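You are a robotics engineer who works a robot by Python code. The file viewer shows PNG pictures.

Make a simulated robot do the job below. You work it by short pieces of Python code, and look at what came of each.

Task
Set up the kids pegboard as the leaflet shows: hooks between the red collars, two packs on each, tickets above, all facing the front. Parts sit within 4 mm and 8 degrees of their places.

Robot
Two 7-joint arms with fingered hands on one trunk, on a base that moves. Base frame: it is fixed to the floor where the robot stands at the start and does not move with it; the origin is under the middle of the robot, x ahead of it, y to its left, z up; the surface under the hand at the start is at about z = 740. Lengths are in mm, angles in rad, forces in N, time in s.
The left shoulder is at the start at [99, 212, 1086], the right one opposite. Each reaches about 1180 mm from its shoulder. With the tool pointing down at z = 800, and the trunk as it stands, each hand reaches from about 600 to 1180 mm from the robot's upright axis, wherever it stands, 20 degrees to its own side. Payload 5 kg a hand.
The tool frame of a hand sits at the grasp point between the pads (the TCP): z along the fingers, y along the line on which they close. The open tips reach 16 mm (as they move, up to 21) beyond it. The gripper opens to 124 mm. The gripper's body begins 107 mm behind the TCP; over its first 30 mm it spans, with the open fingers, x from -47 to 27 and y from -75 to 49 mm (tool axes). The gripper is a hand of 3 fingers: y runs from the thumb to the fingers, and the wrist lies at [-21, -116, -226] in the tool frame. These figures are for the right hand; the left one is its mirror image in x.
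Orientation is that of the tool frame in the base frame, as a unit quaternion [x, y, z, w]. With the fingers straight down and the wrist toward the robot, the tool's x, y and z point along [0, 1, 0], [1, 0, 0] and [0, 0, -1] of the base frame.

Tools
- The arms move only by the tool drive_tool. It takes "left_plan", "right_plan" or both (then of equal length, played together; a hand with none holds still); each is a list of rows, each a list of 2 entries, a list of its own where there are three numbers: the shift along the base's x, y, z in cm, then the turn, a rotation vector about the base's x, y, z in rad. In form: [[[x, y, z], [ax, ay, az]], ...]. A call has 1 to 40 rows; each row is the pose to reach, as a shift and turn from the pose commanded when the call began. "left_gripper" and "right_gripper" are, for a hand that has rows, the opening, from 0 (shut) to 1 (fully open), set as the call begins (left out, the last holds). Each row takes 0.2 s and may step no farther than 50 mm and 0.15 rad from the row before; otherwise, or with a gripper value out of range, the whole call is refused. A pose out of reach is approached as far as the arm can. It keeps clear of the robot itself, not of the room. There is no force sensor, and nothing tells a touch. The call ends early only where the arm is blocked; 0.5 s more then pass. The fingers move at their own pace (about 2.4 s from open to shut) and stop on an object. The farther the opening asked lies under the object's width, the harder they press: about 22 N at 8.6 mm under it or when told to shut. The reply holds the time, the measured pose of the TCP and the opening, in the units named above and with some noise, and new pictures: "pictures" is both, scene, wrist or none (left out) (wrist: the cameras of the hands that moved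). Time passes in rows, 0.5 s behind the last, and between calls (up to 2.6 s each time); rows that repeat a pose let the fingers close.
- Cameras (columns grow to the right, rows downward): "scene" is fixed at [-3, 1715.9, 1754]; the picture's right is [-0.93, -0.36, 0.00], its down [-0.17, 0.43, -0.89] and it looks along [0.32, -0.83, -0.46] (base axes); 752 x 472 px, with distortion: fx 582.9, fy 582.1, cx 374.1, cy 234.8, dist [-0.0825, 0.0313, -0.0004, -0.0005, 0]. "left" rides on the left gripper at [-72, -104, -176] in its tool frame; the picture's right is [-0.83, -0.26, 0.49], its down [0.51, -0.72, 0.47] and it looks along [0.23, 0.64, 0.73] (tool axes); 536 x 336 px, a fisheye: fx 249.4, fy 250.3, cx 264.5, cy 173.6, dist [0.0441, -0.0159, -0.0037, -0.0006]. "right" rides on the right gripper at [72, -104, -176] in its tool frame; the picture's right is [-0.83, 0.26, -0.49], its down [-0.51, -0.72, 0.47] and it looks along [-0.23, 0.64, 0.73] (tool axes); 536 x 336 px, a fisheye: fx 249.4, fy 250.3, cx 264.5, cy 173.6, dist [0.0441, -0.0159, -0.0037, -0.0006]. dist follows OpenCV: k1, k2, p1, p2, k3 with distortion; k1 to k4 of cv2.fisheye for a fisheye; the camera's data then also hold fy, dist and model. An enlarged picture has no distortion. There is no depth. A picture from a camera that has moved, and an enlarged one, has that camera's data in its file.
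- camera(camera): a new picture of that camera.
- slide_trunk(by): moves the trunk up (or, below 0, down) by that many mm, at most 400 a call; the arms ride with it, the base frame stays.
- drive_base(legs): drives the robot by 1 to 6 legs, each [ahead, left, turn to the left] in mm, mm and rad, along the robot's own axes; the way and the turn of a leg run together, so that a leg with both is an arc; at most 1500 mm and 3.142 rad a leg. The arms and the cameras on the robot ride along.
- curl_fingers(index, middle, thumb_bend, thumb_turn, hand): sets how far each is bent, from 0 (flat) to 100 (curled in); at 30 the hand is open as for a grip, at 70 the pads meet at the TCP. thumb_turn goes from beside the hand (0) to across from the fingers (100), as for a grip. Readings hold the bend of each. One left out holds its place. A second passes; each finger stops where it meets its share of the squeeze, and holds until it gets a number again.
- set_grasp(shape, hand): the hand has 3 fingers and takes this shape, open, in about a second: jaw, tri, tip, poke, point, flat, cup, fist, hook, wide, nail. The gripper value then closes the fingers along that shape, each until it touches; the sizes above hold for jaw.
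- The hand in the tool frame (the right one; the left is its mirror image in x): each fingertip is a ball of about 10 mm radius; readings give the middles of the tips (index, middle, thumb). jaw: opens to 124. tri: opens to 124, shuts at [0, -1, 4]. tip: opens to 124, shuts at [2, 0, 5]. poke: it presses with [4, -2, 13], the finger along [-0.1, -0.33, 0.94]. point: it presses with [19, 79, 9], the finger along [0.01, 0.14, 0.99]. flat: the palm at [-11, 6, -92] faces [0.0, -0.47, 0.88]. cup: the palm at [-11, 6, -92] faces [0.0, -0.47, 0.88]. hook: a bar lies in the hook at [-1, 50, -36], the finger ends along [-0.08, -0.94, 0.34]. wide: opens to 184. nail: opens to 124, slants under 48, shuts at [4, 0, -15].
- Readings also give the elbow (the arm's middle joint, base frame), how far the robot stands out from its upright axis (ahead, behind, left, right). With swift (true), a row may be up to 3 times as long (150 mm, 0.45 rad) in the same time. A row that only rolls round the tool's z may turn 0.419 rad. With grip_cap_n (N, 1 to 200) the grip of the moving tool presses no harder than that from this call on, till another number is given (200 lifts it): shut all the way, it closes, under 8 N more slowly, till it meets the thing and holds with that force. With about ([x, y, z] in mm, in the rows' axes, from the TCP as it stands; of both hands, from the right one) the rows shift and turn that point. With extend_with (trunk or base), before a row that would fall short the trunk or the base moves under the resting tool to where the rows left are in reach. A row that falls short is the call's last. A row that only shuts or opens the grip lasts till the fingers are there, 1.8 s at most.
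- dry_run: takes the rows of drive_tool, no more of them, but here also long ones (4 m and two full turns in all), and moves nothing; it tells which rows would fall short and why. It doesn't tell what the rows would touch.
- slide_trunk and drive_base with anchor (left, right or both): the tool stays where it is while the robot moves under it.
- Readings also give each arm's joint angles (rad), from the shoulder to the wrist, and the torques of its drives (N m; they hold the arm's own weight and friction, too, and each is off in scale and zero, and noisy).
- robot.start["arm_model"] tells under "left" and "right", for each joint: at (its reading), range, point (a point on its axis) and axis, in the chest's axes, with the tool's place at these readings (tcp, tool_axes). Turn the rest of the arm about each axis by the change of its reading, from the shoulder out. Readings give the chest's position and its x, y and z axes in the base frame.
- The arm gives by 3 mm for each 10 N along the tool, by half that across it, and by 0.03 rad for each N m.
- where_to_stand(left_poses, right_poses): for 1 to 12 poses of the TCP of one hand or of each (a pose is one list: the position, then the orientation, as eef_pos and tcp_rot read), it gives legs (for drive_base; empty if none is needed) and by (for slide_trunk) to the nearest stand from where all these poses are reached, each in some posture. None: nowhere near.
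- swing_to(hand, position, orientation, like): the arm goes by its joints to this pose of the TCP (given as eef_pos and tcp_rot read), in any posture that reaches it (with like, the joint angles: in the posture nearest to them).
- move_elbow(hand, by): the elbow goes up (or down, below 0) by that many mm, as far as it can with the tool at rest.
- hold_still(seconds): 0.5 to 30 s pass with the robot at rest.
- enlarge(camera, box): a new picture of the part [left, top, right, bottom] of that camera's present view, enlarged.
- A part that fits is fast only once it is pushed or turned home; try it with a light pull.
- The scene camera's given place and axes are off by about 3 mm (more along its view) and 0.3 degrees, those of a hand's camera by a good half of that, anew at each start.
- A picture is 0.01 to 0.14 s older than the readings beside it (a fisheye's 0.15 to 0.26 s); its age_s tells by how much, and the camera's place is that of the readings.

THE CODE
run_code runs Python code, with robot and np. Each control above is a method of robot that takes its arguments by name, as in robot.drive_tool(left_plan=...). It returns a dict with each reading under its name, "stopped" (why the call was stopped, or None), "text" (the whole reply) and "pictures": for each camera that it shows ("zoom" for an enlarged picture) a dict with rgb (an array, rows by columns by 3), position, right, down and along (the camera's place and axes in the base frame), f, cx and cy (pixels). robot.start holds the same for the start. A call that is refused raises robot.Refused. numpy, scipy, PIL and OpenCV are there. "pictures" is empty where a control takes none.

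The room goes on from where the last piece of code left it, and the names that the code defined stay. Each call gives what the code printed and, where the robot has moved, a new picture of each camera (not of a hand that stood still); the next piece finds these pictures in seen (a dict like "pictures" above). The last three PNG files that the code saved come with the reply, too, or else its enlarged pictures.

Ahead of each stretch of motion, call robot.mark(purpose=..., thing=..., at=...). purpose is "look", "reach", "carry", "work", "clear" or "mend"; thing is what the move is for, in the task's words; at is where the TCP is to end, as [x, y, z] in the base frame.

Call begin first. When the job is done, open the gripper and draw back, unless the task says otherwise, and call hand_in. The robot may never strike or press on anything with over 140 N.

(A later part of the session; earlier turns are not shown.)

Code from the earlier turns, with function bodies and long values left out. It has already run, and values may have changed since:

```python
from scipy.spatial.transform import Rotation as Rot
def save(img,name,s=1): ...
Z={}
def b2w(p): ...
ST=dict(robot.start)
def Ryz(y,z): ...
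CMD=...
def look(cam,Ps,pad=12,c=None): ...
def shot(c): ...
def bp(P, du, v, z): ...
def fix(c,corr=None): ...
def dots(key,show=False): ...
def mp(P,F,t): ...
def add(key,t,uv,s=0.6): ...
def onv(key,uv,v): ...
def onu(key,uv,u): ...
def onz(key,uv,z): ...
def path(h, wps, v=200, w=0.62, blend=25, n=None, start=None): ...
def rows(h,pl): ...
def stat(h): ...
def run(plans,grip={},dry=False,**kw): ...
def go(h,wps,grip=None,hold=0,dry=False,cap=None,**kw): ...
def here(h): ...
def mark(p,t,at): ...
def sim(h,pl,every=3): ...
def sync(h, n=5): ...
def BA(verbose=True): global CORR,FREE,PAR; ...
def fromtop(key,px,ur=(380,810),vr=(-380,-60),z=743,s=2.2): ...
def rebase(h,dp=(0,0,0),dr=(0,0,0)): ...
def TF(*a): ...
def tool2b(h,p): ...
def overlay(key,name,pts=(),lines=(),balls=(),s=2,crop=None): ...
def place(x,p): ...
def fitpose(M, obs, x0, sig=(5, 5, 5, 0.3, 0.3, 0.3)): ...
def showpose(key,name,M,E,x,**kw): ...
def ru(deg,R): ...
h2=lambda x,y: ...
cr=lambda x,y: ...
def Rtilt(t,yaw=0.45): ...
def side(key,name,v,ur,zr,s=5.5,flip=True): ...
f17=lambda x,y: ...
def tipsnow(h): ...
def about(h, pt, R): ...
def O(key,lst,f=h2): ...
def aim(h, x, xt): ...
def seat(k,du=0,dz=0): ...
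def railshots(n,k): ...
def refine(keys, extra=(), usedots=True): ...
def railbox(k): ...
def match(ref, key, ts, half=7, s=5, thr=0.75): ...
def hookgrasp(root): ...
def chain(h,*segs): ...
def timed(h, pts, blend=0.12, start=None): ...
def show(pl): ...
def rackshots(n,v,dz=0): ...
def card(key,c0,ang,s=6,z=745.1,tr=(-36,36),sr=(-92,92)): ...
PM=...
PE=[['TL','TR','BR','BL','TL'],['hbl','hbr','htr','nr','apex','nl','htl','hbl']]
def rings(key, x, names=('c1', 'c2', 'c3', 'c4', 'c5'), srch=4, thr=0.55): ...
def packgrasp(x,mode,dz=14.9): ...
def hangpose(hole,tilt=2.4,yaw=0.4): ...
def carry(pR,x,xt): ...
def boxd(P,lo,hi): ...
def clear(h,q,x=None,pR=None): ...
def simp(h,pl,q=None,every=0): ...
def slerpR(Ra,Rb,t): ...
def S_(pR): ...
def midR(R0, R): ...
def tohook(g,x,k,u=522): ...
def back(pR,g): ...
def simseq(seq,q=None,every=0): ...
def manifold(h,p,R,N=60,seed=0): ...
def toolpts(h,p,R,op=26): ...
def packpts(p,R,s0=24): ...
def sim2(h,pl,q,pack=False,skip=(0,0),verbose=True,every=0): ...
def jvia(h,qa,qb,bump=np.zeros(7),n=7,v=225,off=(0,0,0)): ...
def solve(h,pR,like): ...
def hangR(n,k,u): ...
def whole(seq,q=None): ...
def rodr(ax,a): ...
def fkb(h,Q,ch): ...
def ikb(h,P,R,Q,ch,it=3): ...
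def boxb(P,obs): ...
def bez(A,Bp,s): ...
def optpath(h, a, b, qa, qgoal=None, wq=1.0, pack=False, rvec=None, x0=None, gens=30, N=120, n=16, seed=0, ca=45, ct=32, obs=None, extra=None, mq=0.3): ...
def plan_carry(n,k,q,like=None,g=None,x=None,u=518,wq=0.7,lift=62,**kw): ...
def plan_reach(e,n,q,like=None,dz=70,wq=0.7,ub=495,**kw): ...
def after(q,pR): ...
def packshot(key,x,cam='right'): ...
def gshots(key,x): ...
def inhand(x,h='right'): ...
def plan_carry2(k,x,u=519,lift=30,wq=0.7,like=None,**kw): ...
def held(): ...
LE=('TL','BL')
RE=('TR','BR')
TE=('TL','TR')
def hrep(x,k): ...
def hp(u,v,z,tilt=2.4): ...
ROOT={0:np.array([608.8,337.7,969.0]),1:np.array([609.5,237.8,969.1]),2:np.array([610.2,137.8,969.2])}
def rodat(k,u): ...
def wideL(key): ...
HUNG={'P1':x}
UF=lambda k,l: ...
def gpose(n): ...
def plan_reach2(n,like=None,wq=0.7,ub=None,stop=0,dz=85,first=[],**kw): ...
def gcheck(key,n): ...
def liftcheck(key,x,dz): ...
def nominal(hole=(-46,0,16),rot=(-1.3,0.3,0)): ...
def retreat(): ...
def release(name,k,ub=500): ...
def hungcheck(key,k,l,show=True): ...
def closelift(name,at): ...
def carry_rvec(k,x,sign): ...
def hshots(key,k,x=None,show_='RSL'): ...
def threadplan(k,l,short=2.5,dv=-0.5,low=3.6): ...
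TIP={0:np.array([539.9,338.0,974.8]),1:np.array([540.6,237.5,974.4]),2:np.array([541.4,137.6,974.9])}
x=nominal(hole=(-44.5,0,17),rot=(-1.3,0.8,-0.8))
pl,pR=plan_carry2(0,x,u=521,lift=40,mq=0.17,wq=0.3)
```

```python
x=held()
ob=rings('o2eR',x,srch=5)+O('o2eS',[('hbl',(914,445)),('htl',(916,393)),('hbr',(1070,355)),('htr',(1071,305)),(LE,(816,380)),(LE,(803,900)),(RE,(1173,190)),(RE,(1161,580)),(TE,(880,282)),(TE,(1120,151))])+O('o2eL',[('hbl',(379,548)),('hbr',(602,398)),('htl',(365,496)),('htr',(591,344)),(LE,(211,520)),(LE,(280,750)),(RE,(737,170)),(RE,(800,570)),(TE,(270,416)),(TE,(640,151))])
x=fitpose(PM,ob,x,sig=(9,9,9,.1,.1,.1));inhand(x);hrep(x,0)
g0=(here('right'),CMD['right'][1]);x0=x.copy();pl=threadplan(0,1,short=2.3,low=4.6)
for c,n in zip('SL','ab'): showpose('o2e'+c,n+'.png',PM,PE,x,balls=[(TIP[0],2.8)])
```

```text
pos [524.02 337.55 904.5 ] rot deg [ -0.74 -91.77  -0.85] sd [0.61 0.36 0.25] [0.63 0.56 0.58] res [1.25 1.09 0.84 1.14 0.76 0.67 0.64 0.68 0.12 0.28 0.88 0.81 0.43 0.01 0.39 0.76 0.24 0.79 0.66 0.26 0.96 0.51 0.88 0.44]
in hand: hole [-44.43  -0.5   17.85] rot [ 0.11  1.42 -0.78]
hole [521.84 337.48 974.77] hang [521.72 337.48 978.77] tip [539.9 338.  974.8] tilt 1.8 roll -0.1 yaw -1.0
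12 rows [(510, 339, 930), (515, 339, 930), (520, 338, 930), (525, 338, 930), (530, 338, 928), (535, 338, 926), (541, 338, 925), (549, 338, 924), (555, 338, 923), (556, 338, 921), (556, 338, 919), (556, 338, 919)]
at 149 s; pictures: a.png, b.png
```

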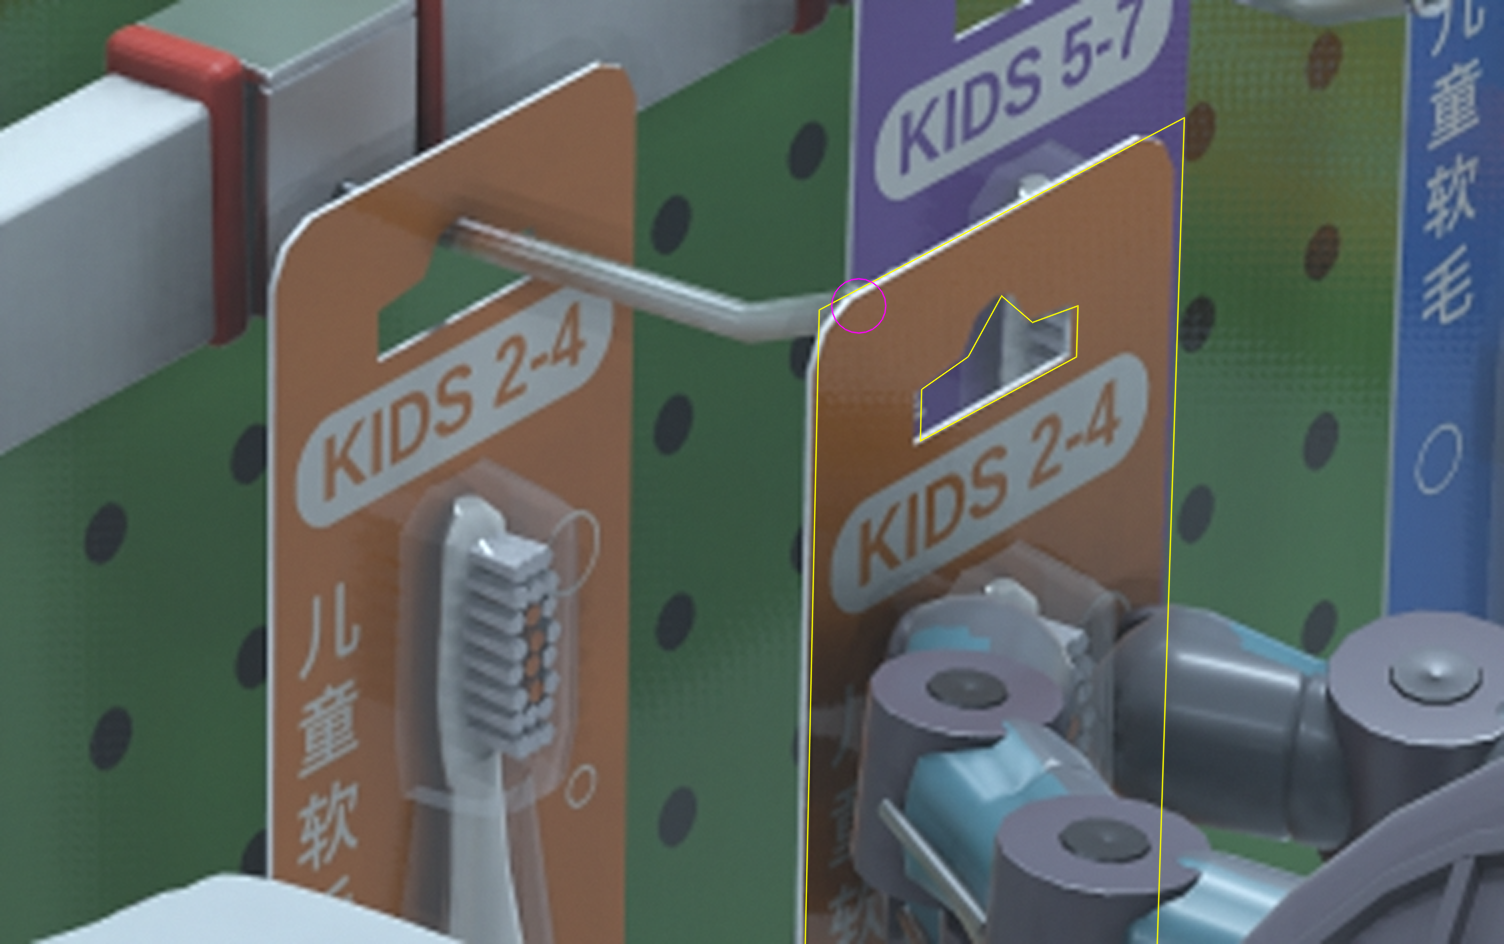

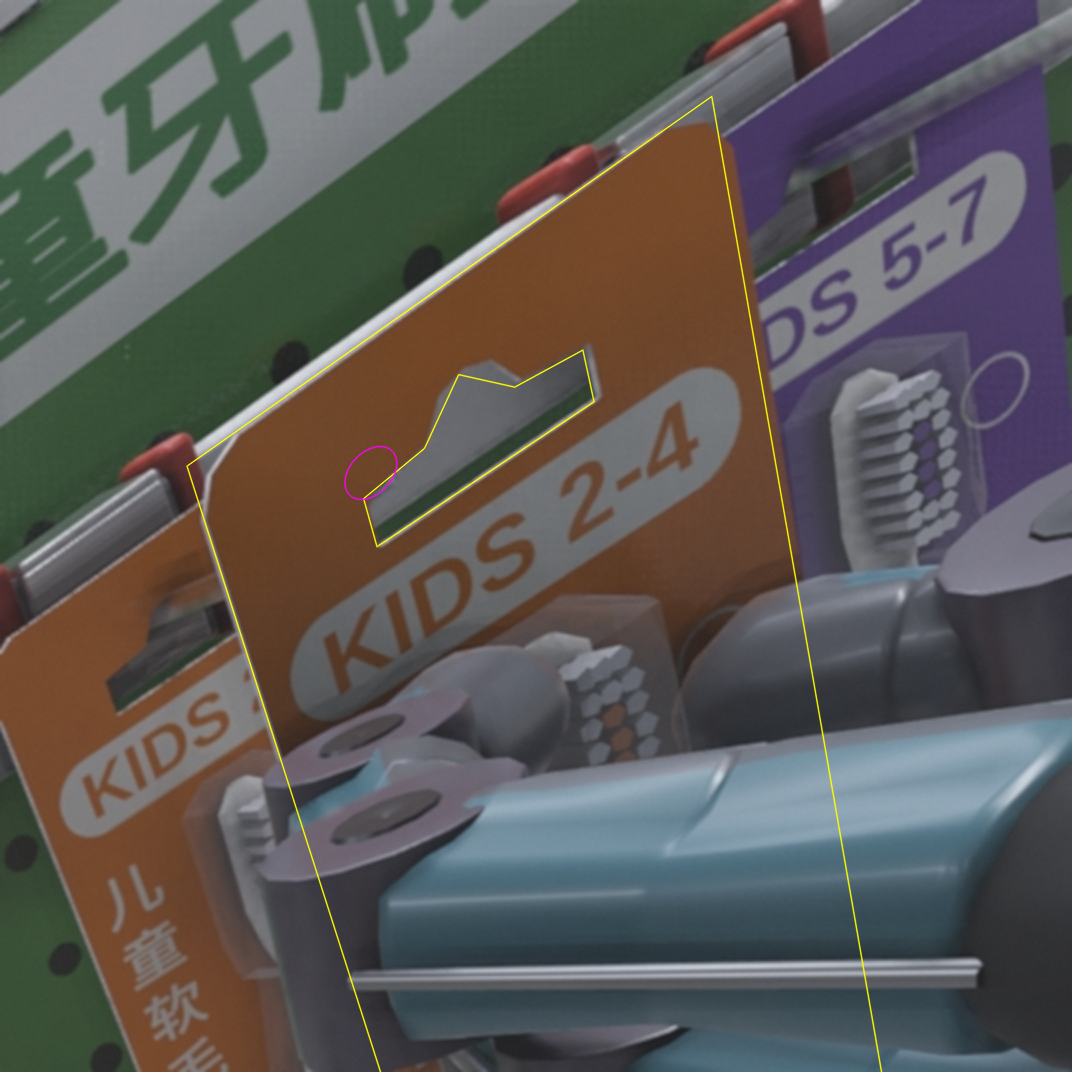

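```python
pl=threadplan(0,1,short=2.6,low=4.4,dv=-0.6)
r=run({'right':pl+[pl[-1]]});hshots('o2g',0)
```

```text
11 rows [(510, 339, 930), (516, 338, 930), (521, 338, 930), (526, 338, 929), (532, 338, 928), (538, 338, 925), (546, 338, 924), (554, 338, 923), (556, 338, 922), (556, 338, 919), (556, 338, 919)]
right t 151.6 cmd [555.99 338.24 918.83] err [-1.62 -0.78  0.27] rot [-2.8  -0.45 -1.67] open 14.6 q [ 1.34  0.44 -1.69  1.88 -0.85 -0.99  0.21] elb [ 324. -212. 1020.]
['o2gW'] 6 corr [1.78 1.19 0.1 ] [ 0.48 -0.05  0.91] rms 0.12 []
['o2gRW'] 14 corr [1.71 2.37 0.19] [-1.37  0.49 -0.66] rms 0.07 []
at 152 s; pictures: scene, right, a.png, b.png, c.png
```

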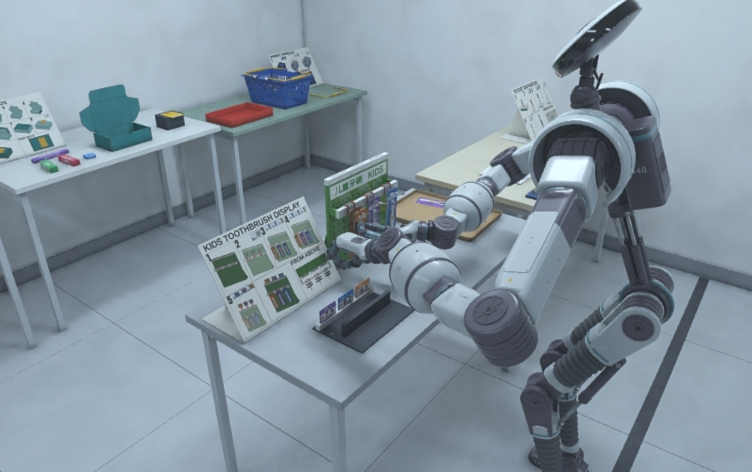

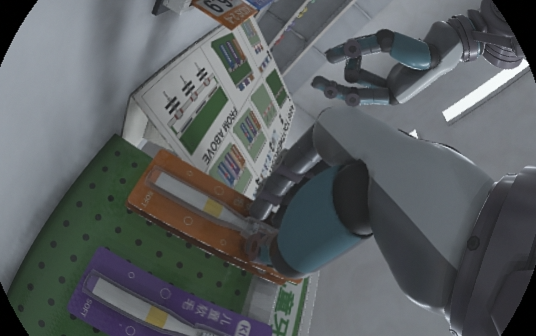

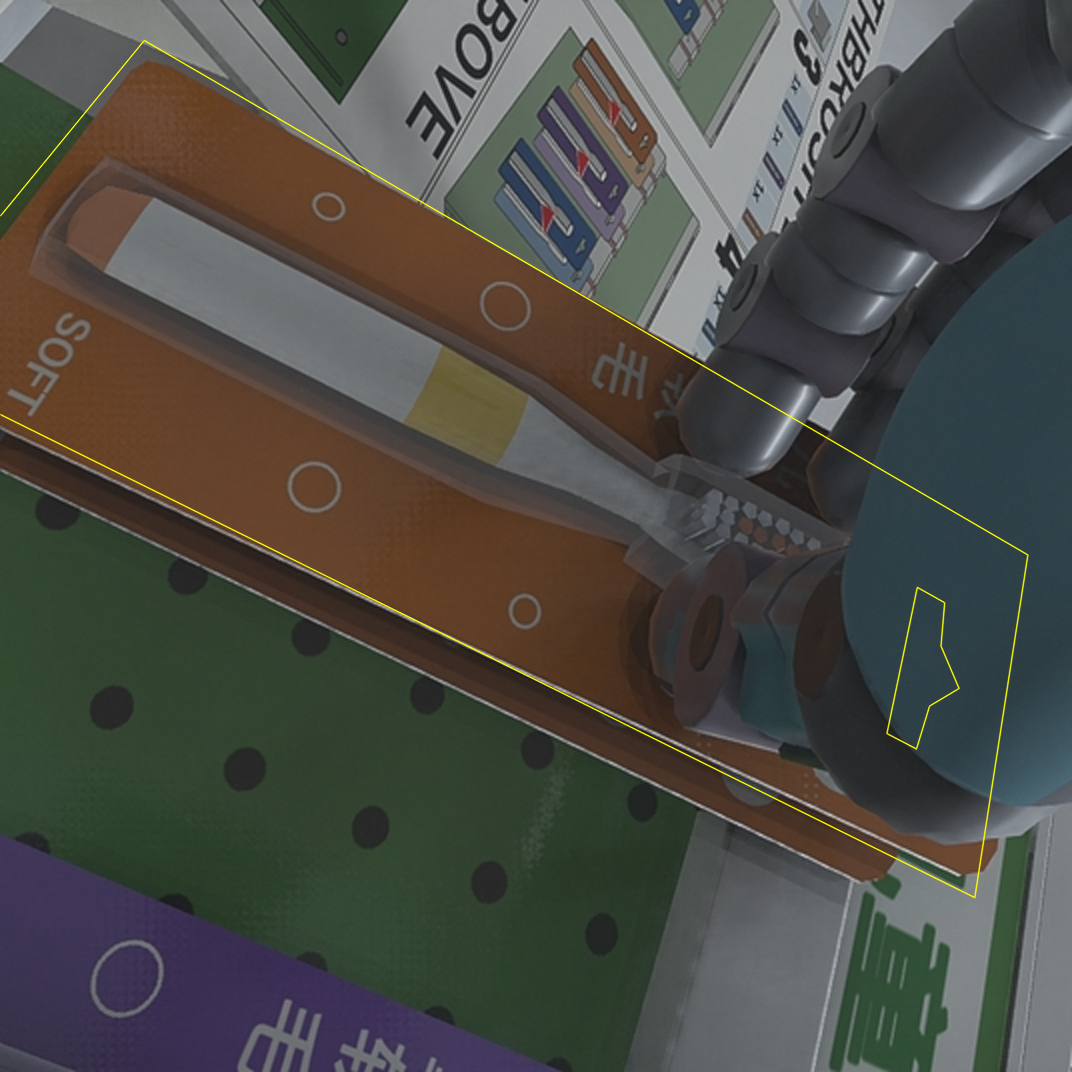

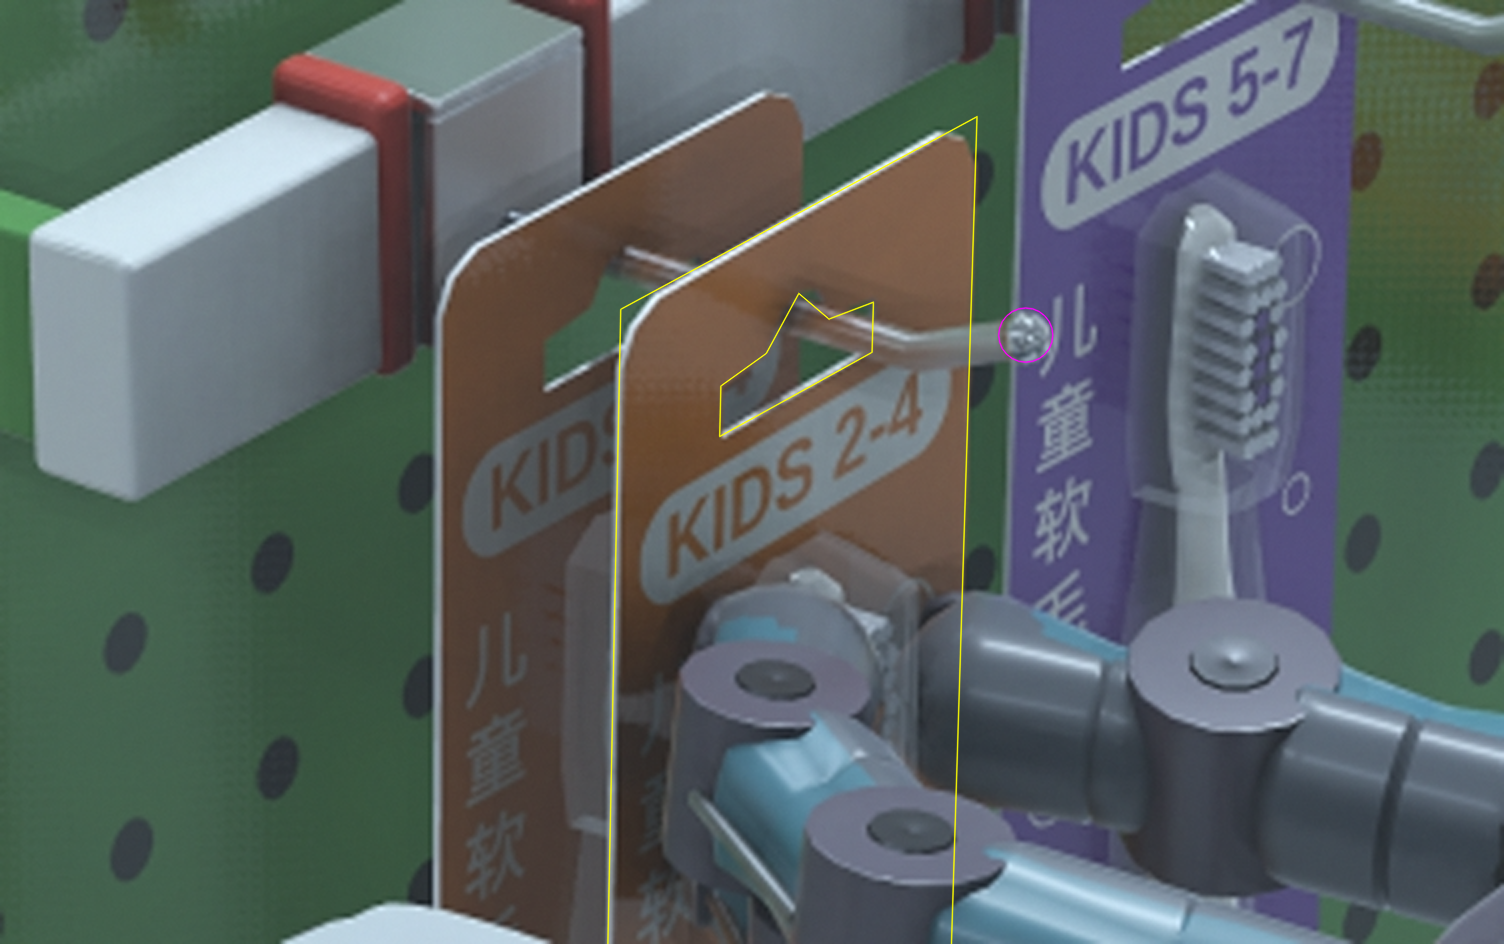

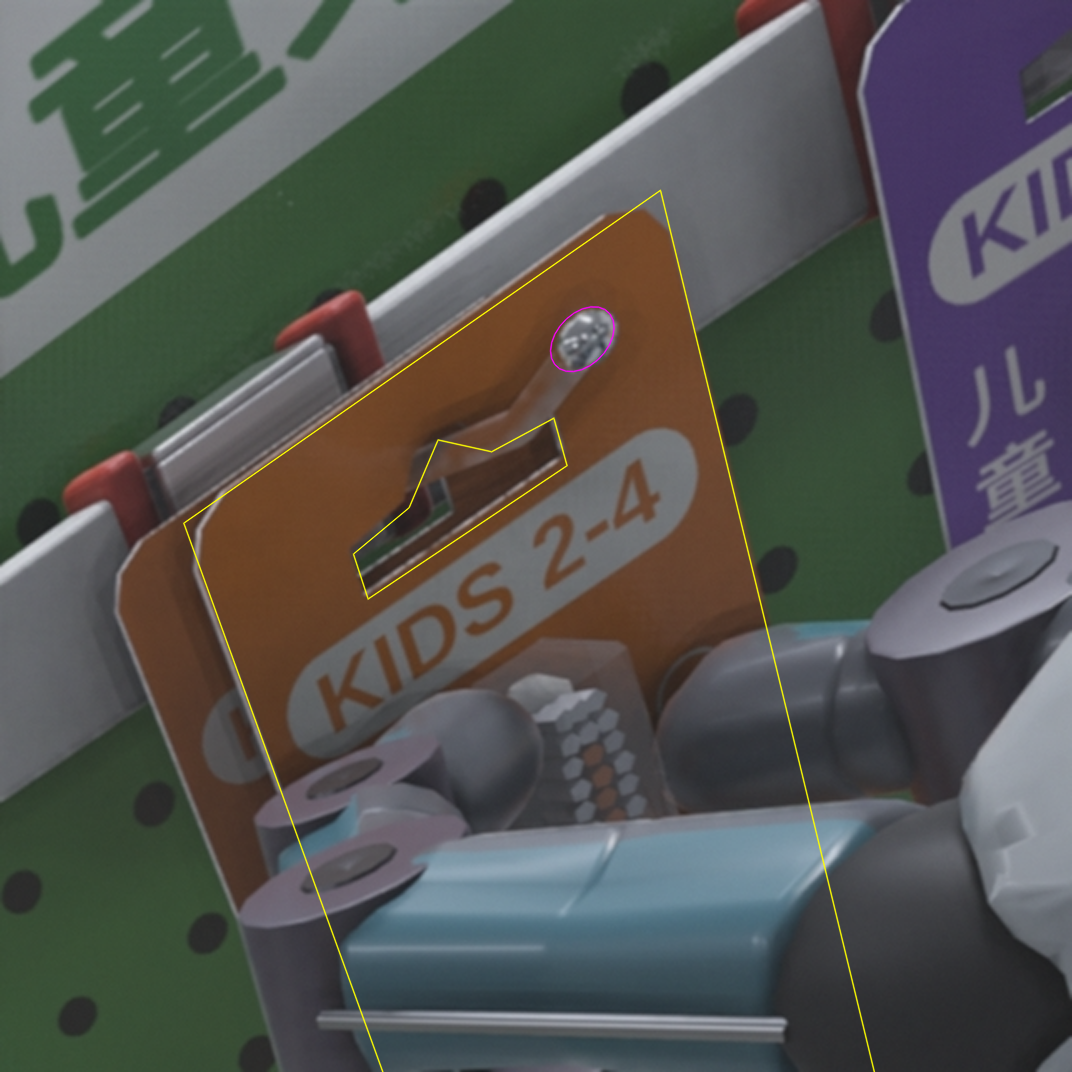

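```python
G=here('right')+[1.1,0,-0.6]
r=run({'right':[(b2w(G),CMD['right'][1])]})
r=release('second orange pack',0,ub=495)
HUNG['O2']=hungcheck('o2h',0,1)
```

```text
right t 152.1 cmd [557.09 338.24 918.23] err [-1.3   0.05 -0.03] rot [-2.8  -0.45 -1.67] open 14.6 q [ 1.34  0.44 -1.69  1.87 -0.85 -0.98  0.21] elb [ 323. -211. 1019.]
6 rows [(557, 338, 918), (554, 338, 918), (540, 338, 918), (516, 338, 918), (499, 338, 918), (495, 338, 918)]
right t 154.5 cmd [495.   338.24 918.23] err [-0.66 -0.   -0.53] rot [-3.11  0.96  1.32] open 26.3 q [ 1.3   0.44 -1.72  1.98 -0.87 -1.08  0.14] elb [ 312. -213. 1000.]
['o2hW'] 6 corr [1.35 0.85 0.13] [ 0.52 -0.09  0.75] rms 0.13 []
scene ['c2']
left ['c3', 'c5']
['o2hR'] 4 corr [ 2.53  3.72 -0.11] [-1.33  1.23 -0.26] rms 0.18 []
right ['c1', 'c2', 'c3', 'c4', 'c5']
pos [571.85 338.98 894.06] rot deg [  1.09 -92.52   0.69] sd [0.56 0.25 0.21] [1.29 1.37 1.16] res [0.1  0.3  0.32 0.18 0.11 0.1  0.4  0.09]
hole [568.75 338.63 964.29] hang [568.58 338.62 968.28] tip [539.9 338.  974.8] tilt 2.5 roll -0.3 yaw 1.1
centre minus nominal [-4.55  1.25 -0.  ]
at 155 s; pictures: scene, right, a.png, b.png, c.png
```

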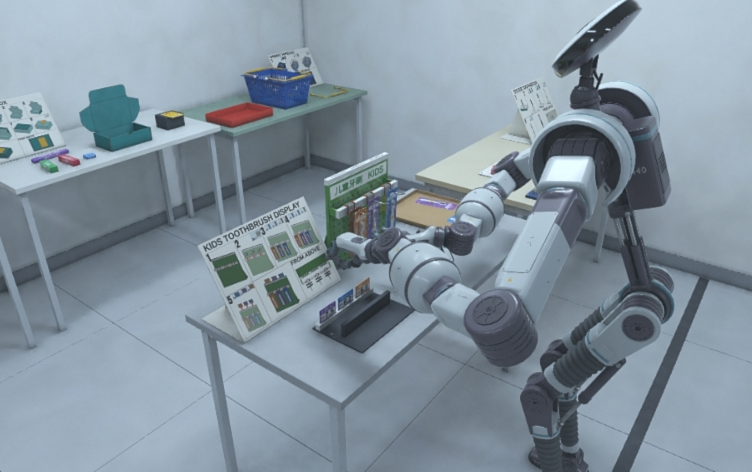

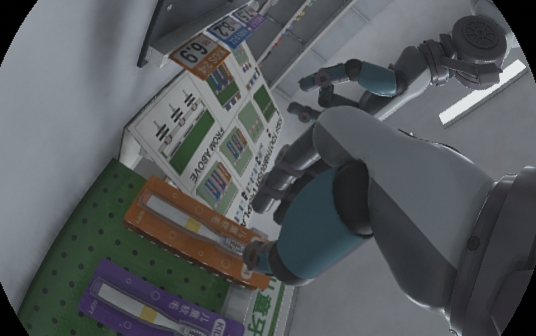

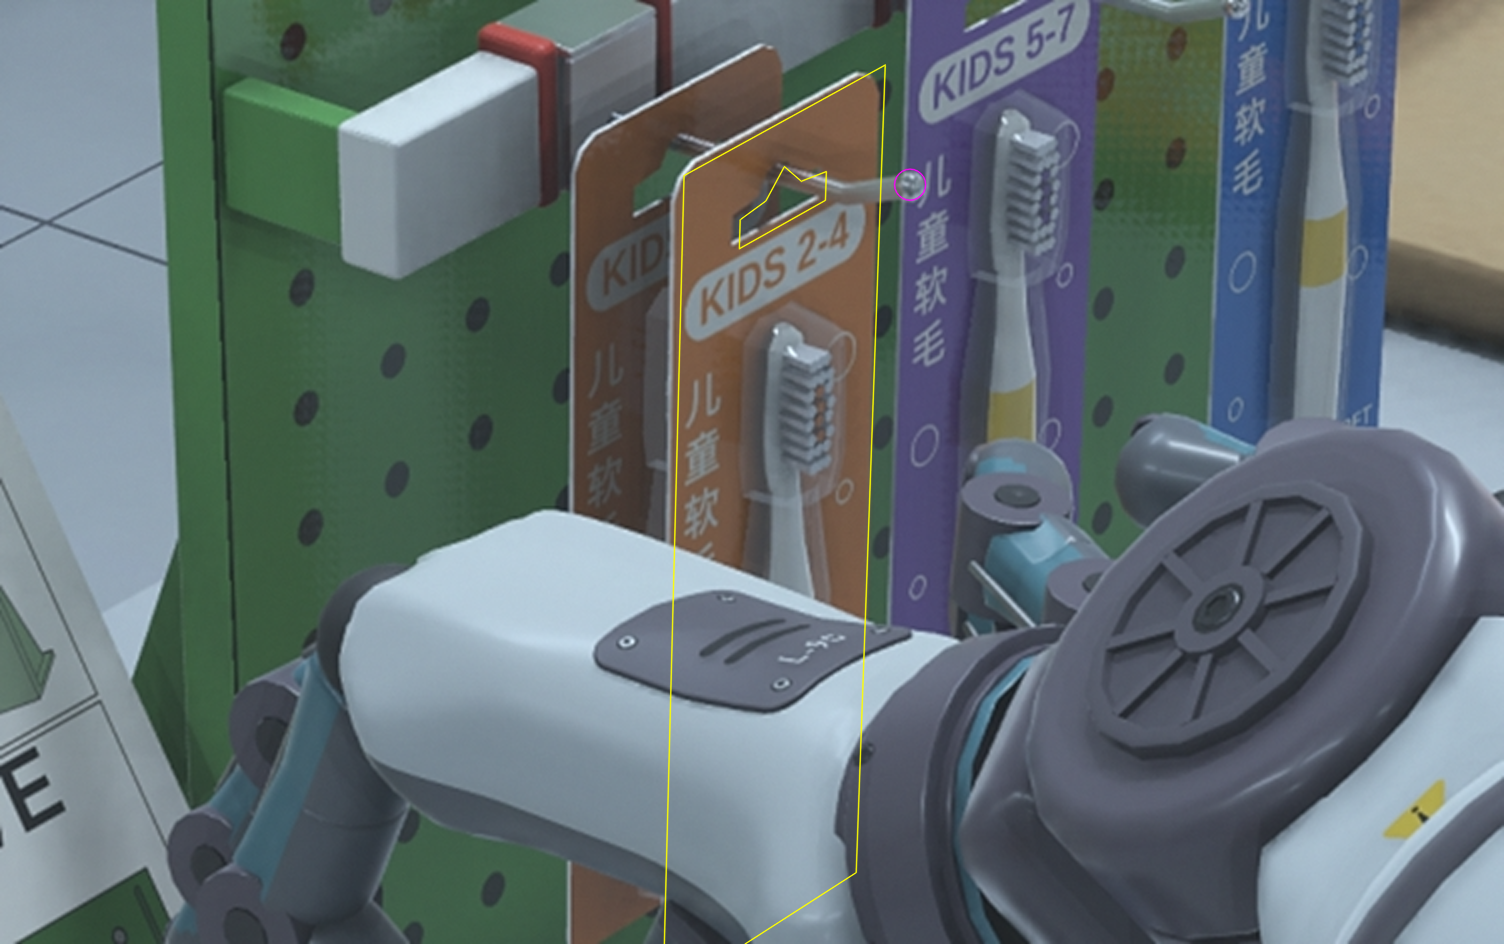

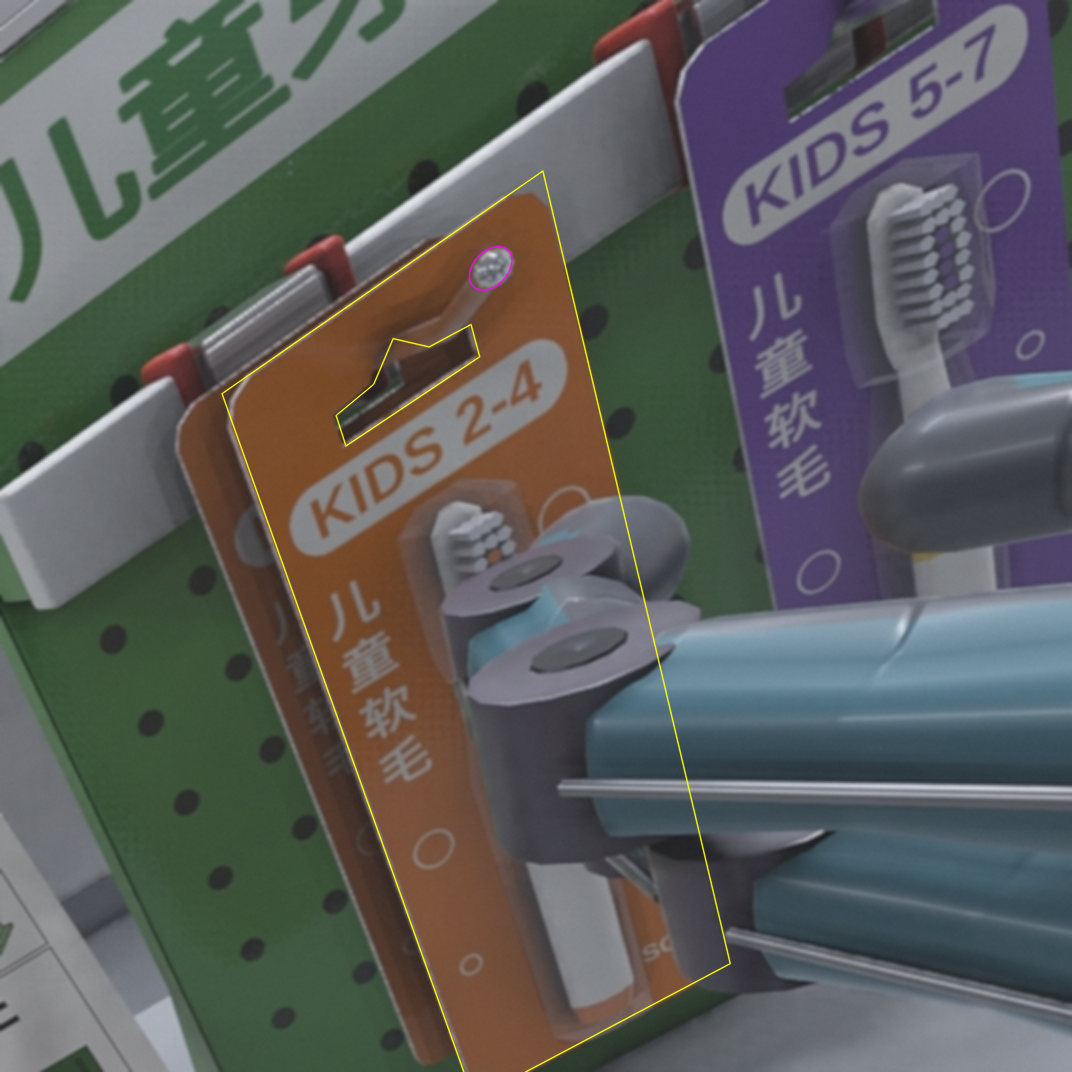

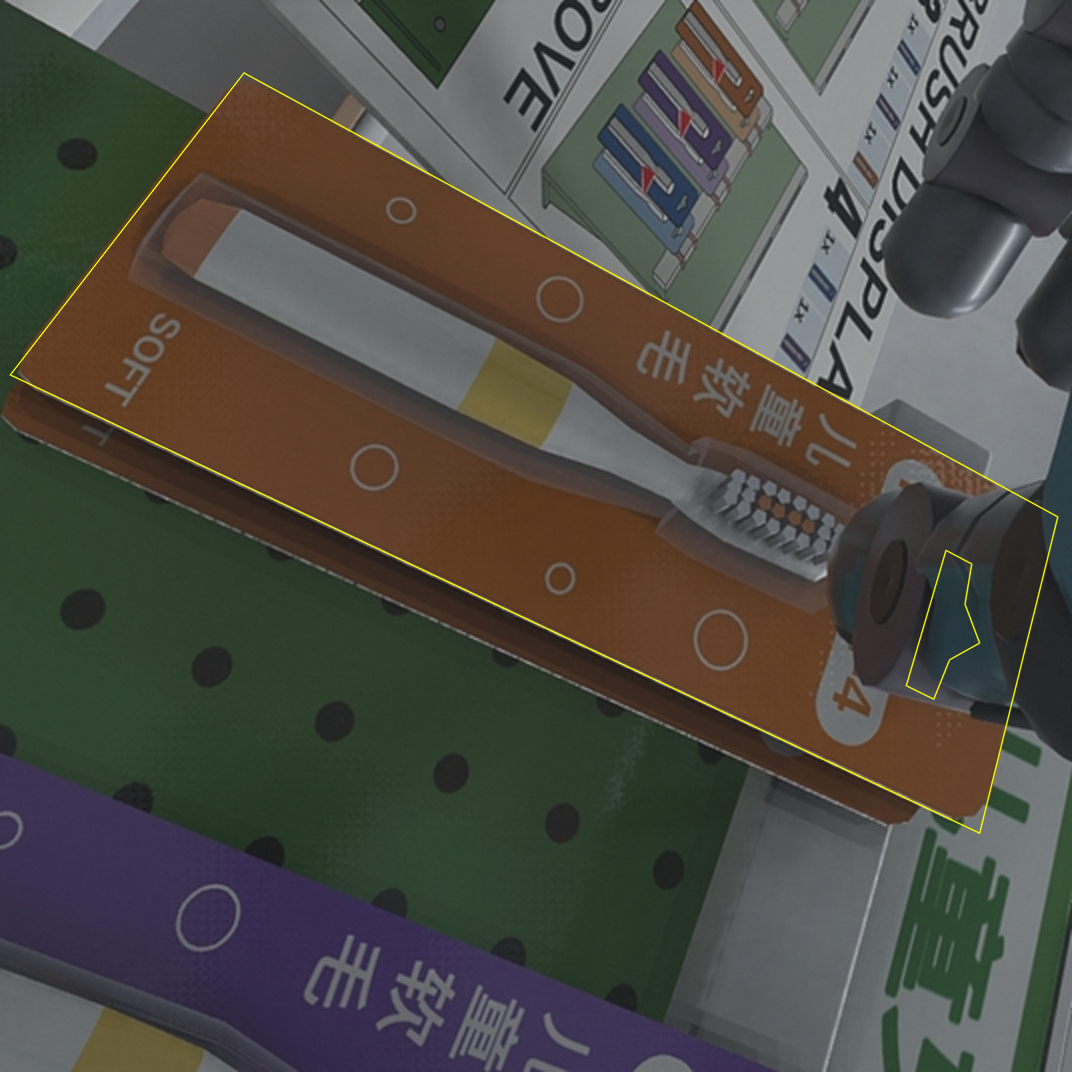

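```python
Z['o2hT']=look('scene',[[610,338,990],[535,338,990],[610,370,940],[535,305,940]],2);save(Z['o2hT']['rgb'],'a.png',2)
xn=hangpose([UF(0,1),337.7,964.1]);x1n=hangpose([UF(0,0),337.7,964.1])
overlay('o2hT','b.png',lines=[[place(xx,PM[a]) for a in l] for l in PE for xx in(xn,x1n)])
```

```text
at 155 s; pictures: a.png, b.png
```

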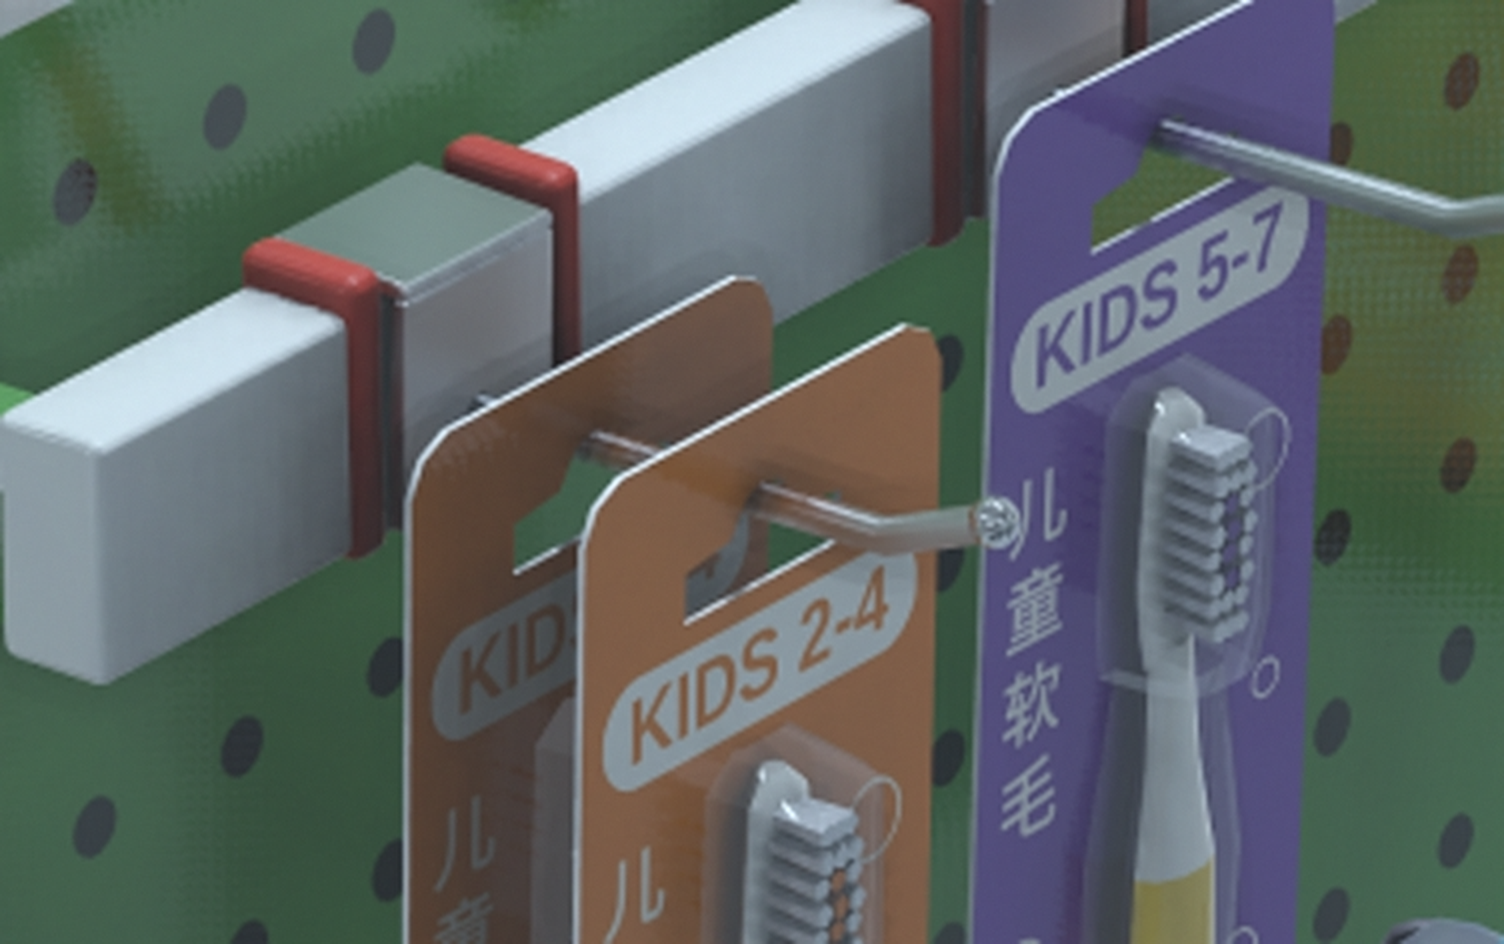

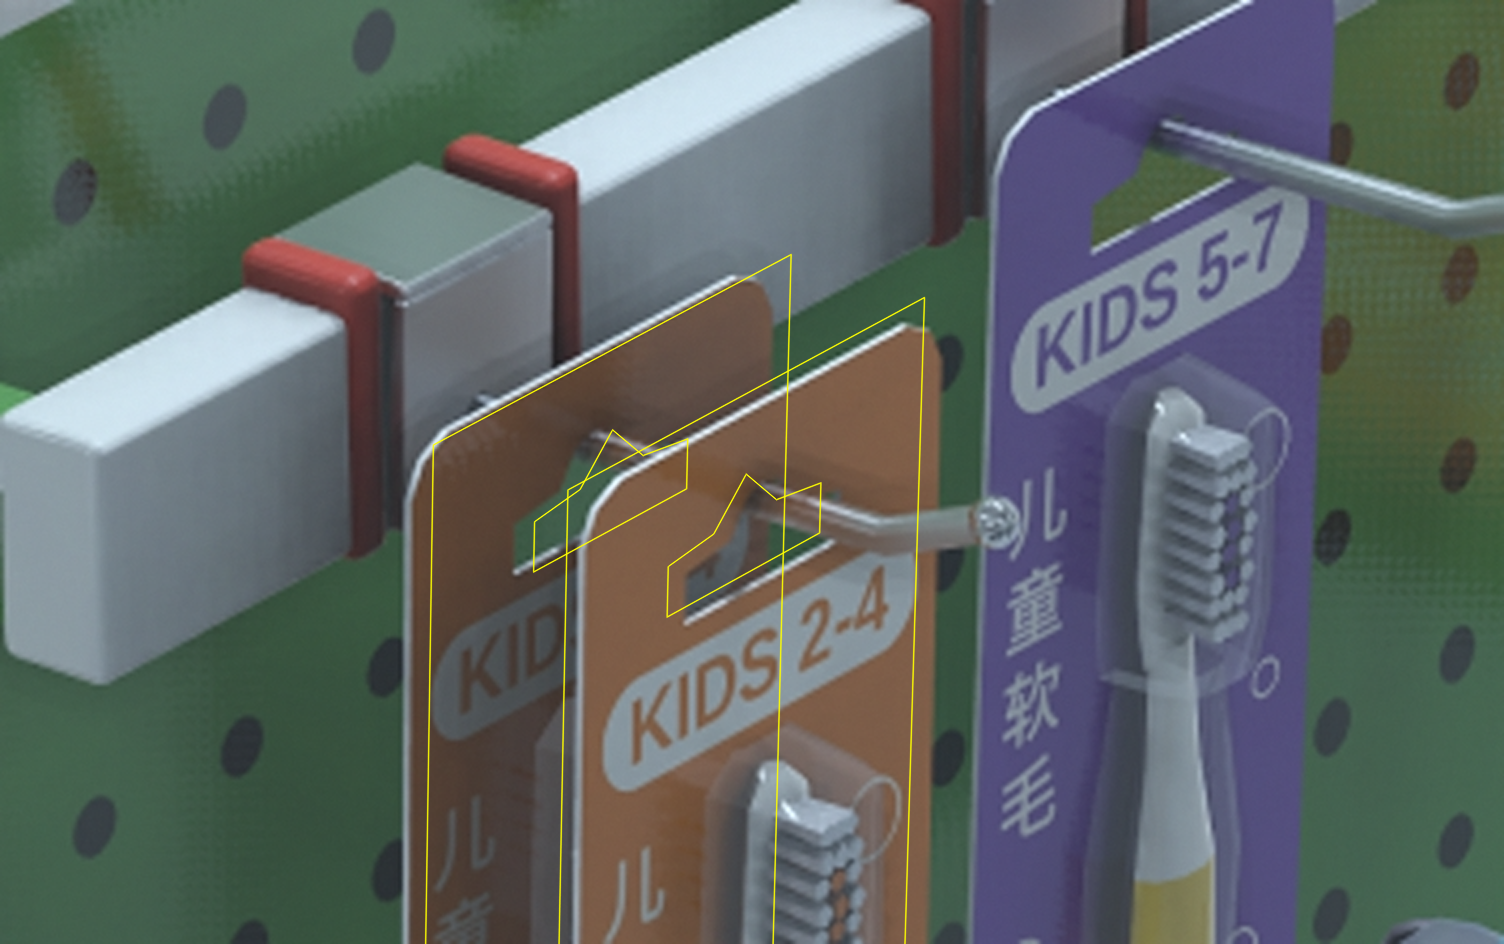

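```python
def pushpose(k,u,s=71,off=17.9):
    xn=hangpose([u,(ROOT[k][1]+TIP[k][1])/2+0.4,964.1]);Rm=Rot.from_rotvec(xn[3:]).as_matrix()
    R=Ryz(b2w(Rm[:,1]),-b2w(Rm[:,2]));return place(xn,(s,0.8,off)),R
P_,R_=pushpose(0,UF(0,1));print(P_,np.degrees(Rot.from_matrix(R_@CMD['right'][1].T).as_rotvec()))
mark('mend','second orange pack',P_)
pl=timed('right',[((512,P_[1],P_[2]-1),R_,110),(P_+[-8,0,0],R_,70),(P_,R_,10)],blend=0.1);show(pl)
r=run({'right':pl+[pl[-1]]})
def topshot(key,k,name='a.png'):
    v=ROOT[k][1];Z[key]=look('scene',[[610,v,990],[535,v,990],[610,v+32,940],[535,v-33,940]],2)
    overlay(key,name,lines=[[place(hangpose([UF(k,l),v,964.1]),PM[a]) for a in e] for e in PE for l in(0,1)])
topshot('o2i',0);Z['o2iL']=look('left',[[600,375,990],[540,300,990],[570,375,930],[570,300,930]],5);save(Z['o2iL']['rgb'],'b.png',2)
```

```text
[555.53 338.92 964.05] [-0.36  1.58 -0.15]
11 rows [(499, 338, 928), (506, 339, 946), (514, 339, 960), (527, 339, 963), (539, 339, 964), (547, 339, 964), (550, 339, 964), (552, 339, 964), (554, 339, 964), (555, 339, 964), (556, 339, 964)]
right t 157.0 cmd [555.53 338.92 964.05] err [-0.37 -1.34 -0.05] rot [-3.19  2.88  2.25] open 26.3 q [ 1.4   0.45 -1.66  1.96 -0.7  -1.01  0.11] elb [ 338. -217. 1039.]
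at 157 s; pictures: scene, right, a.png, b.png
```

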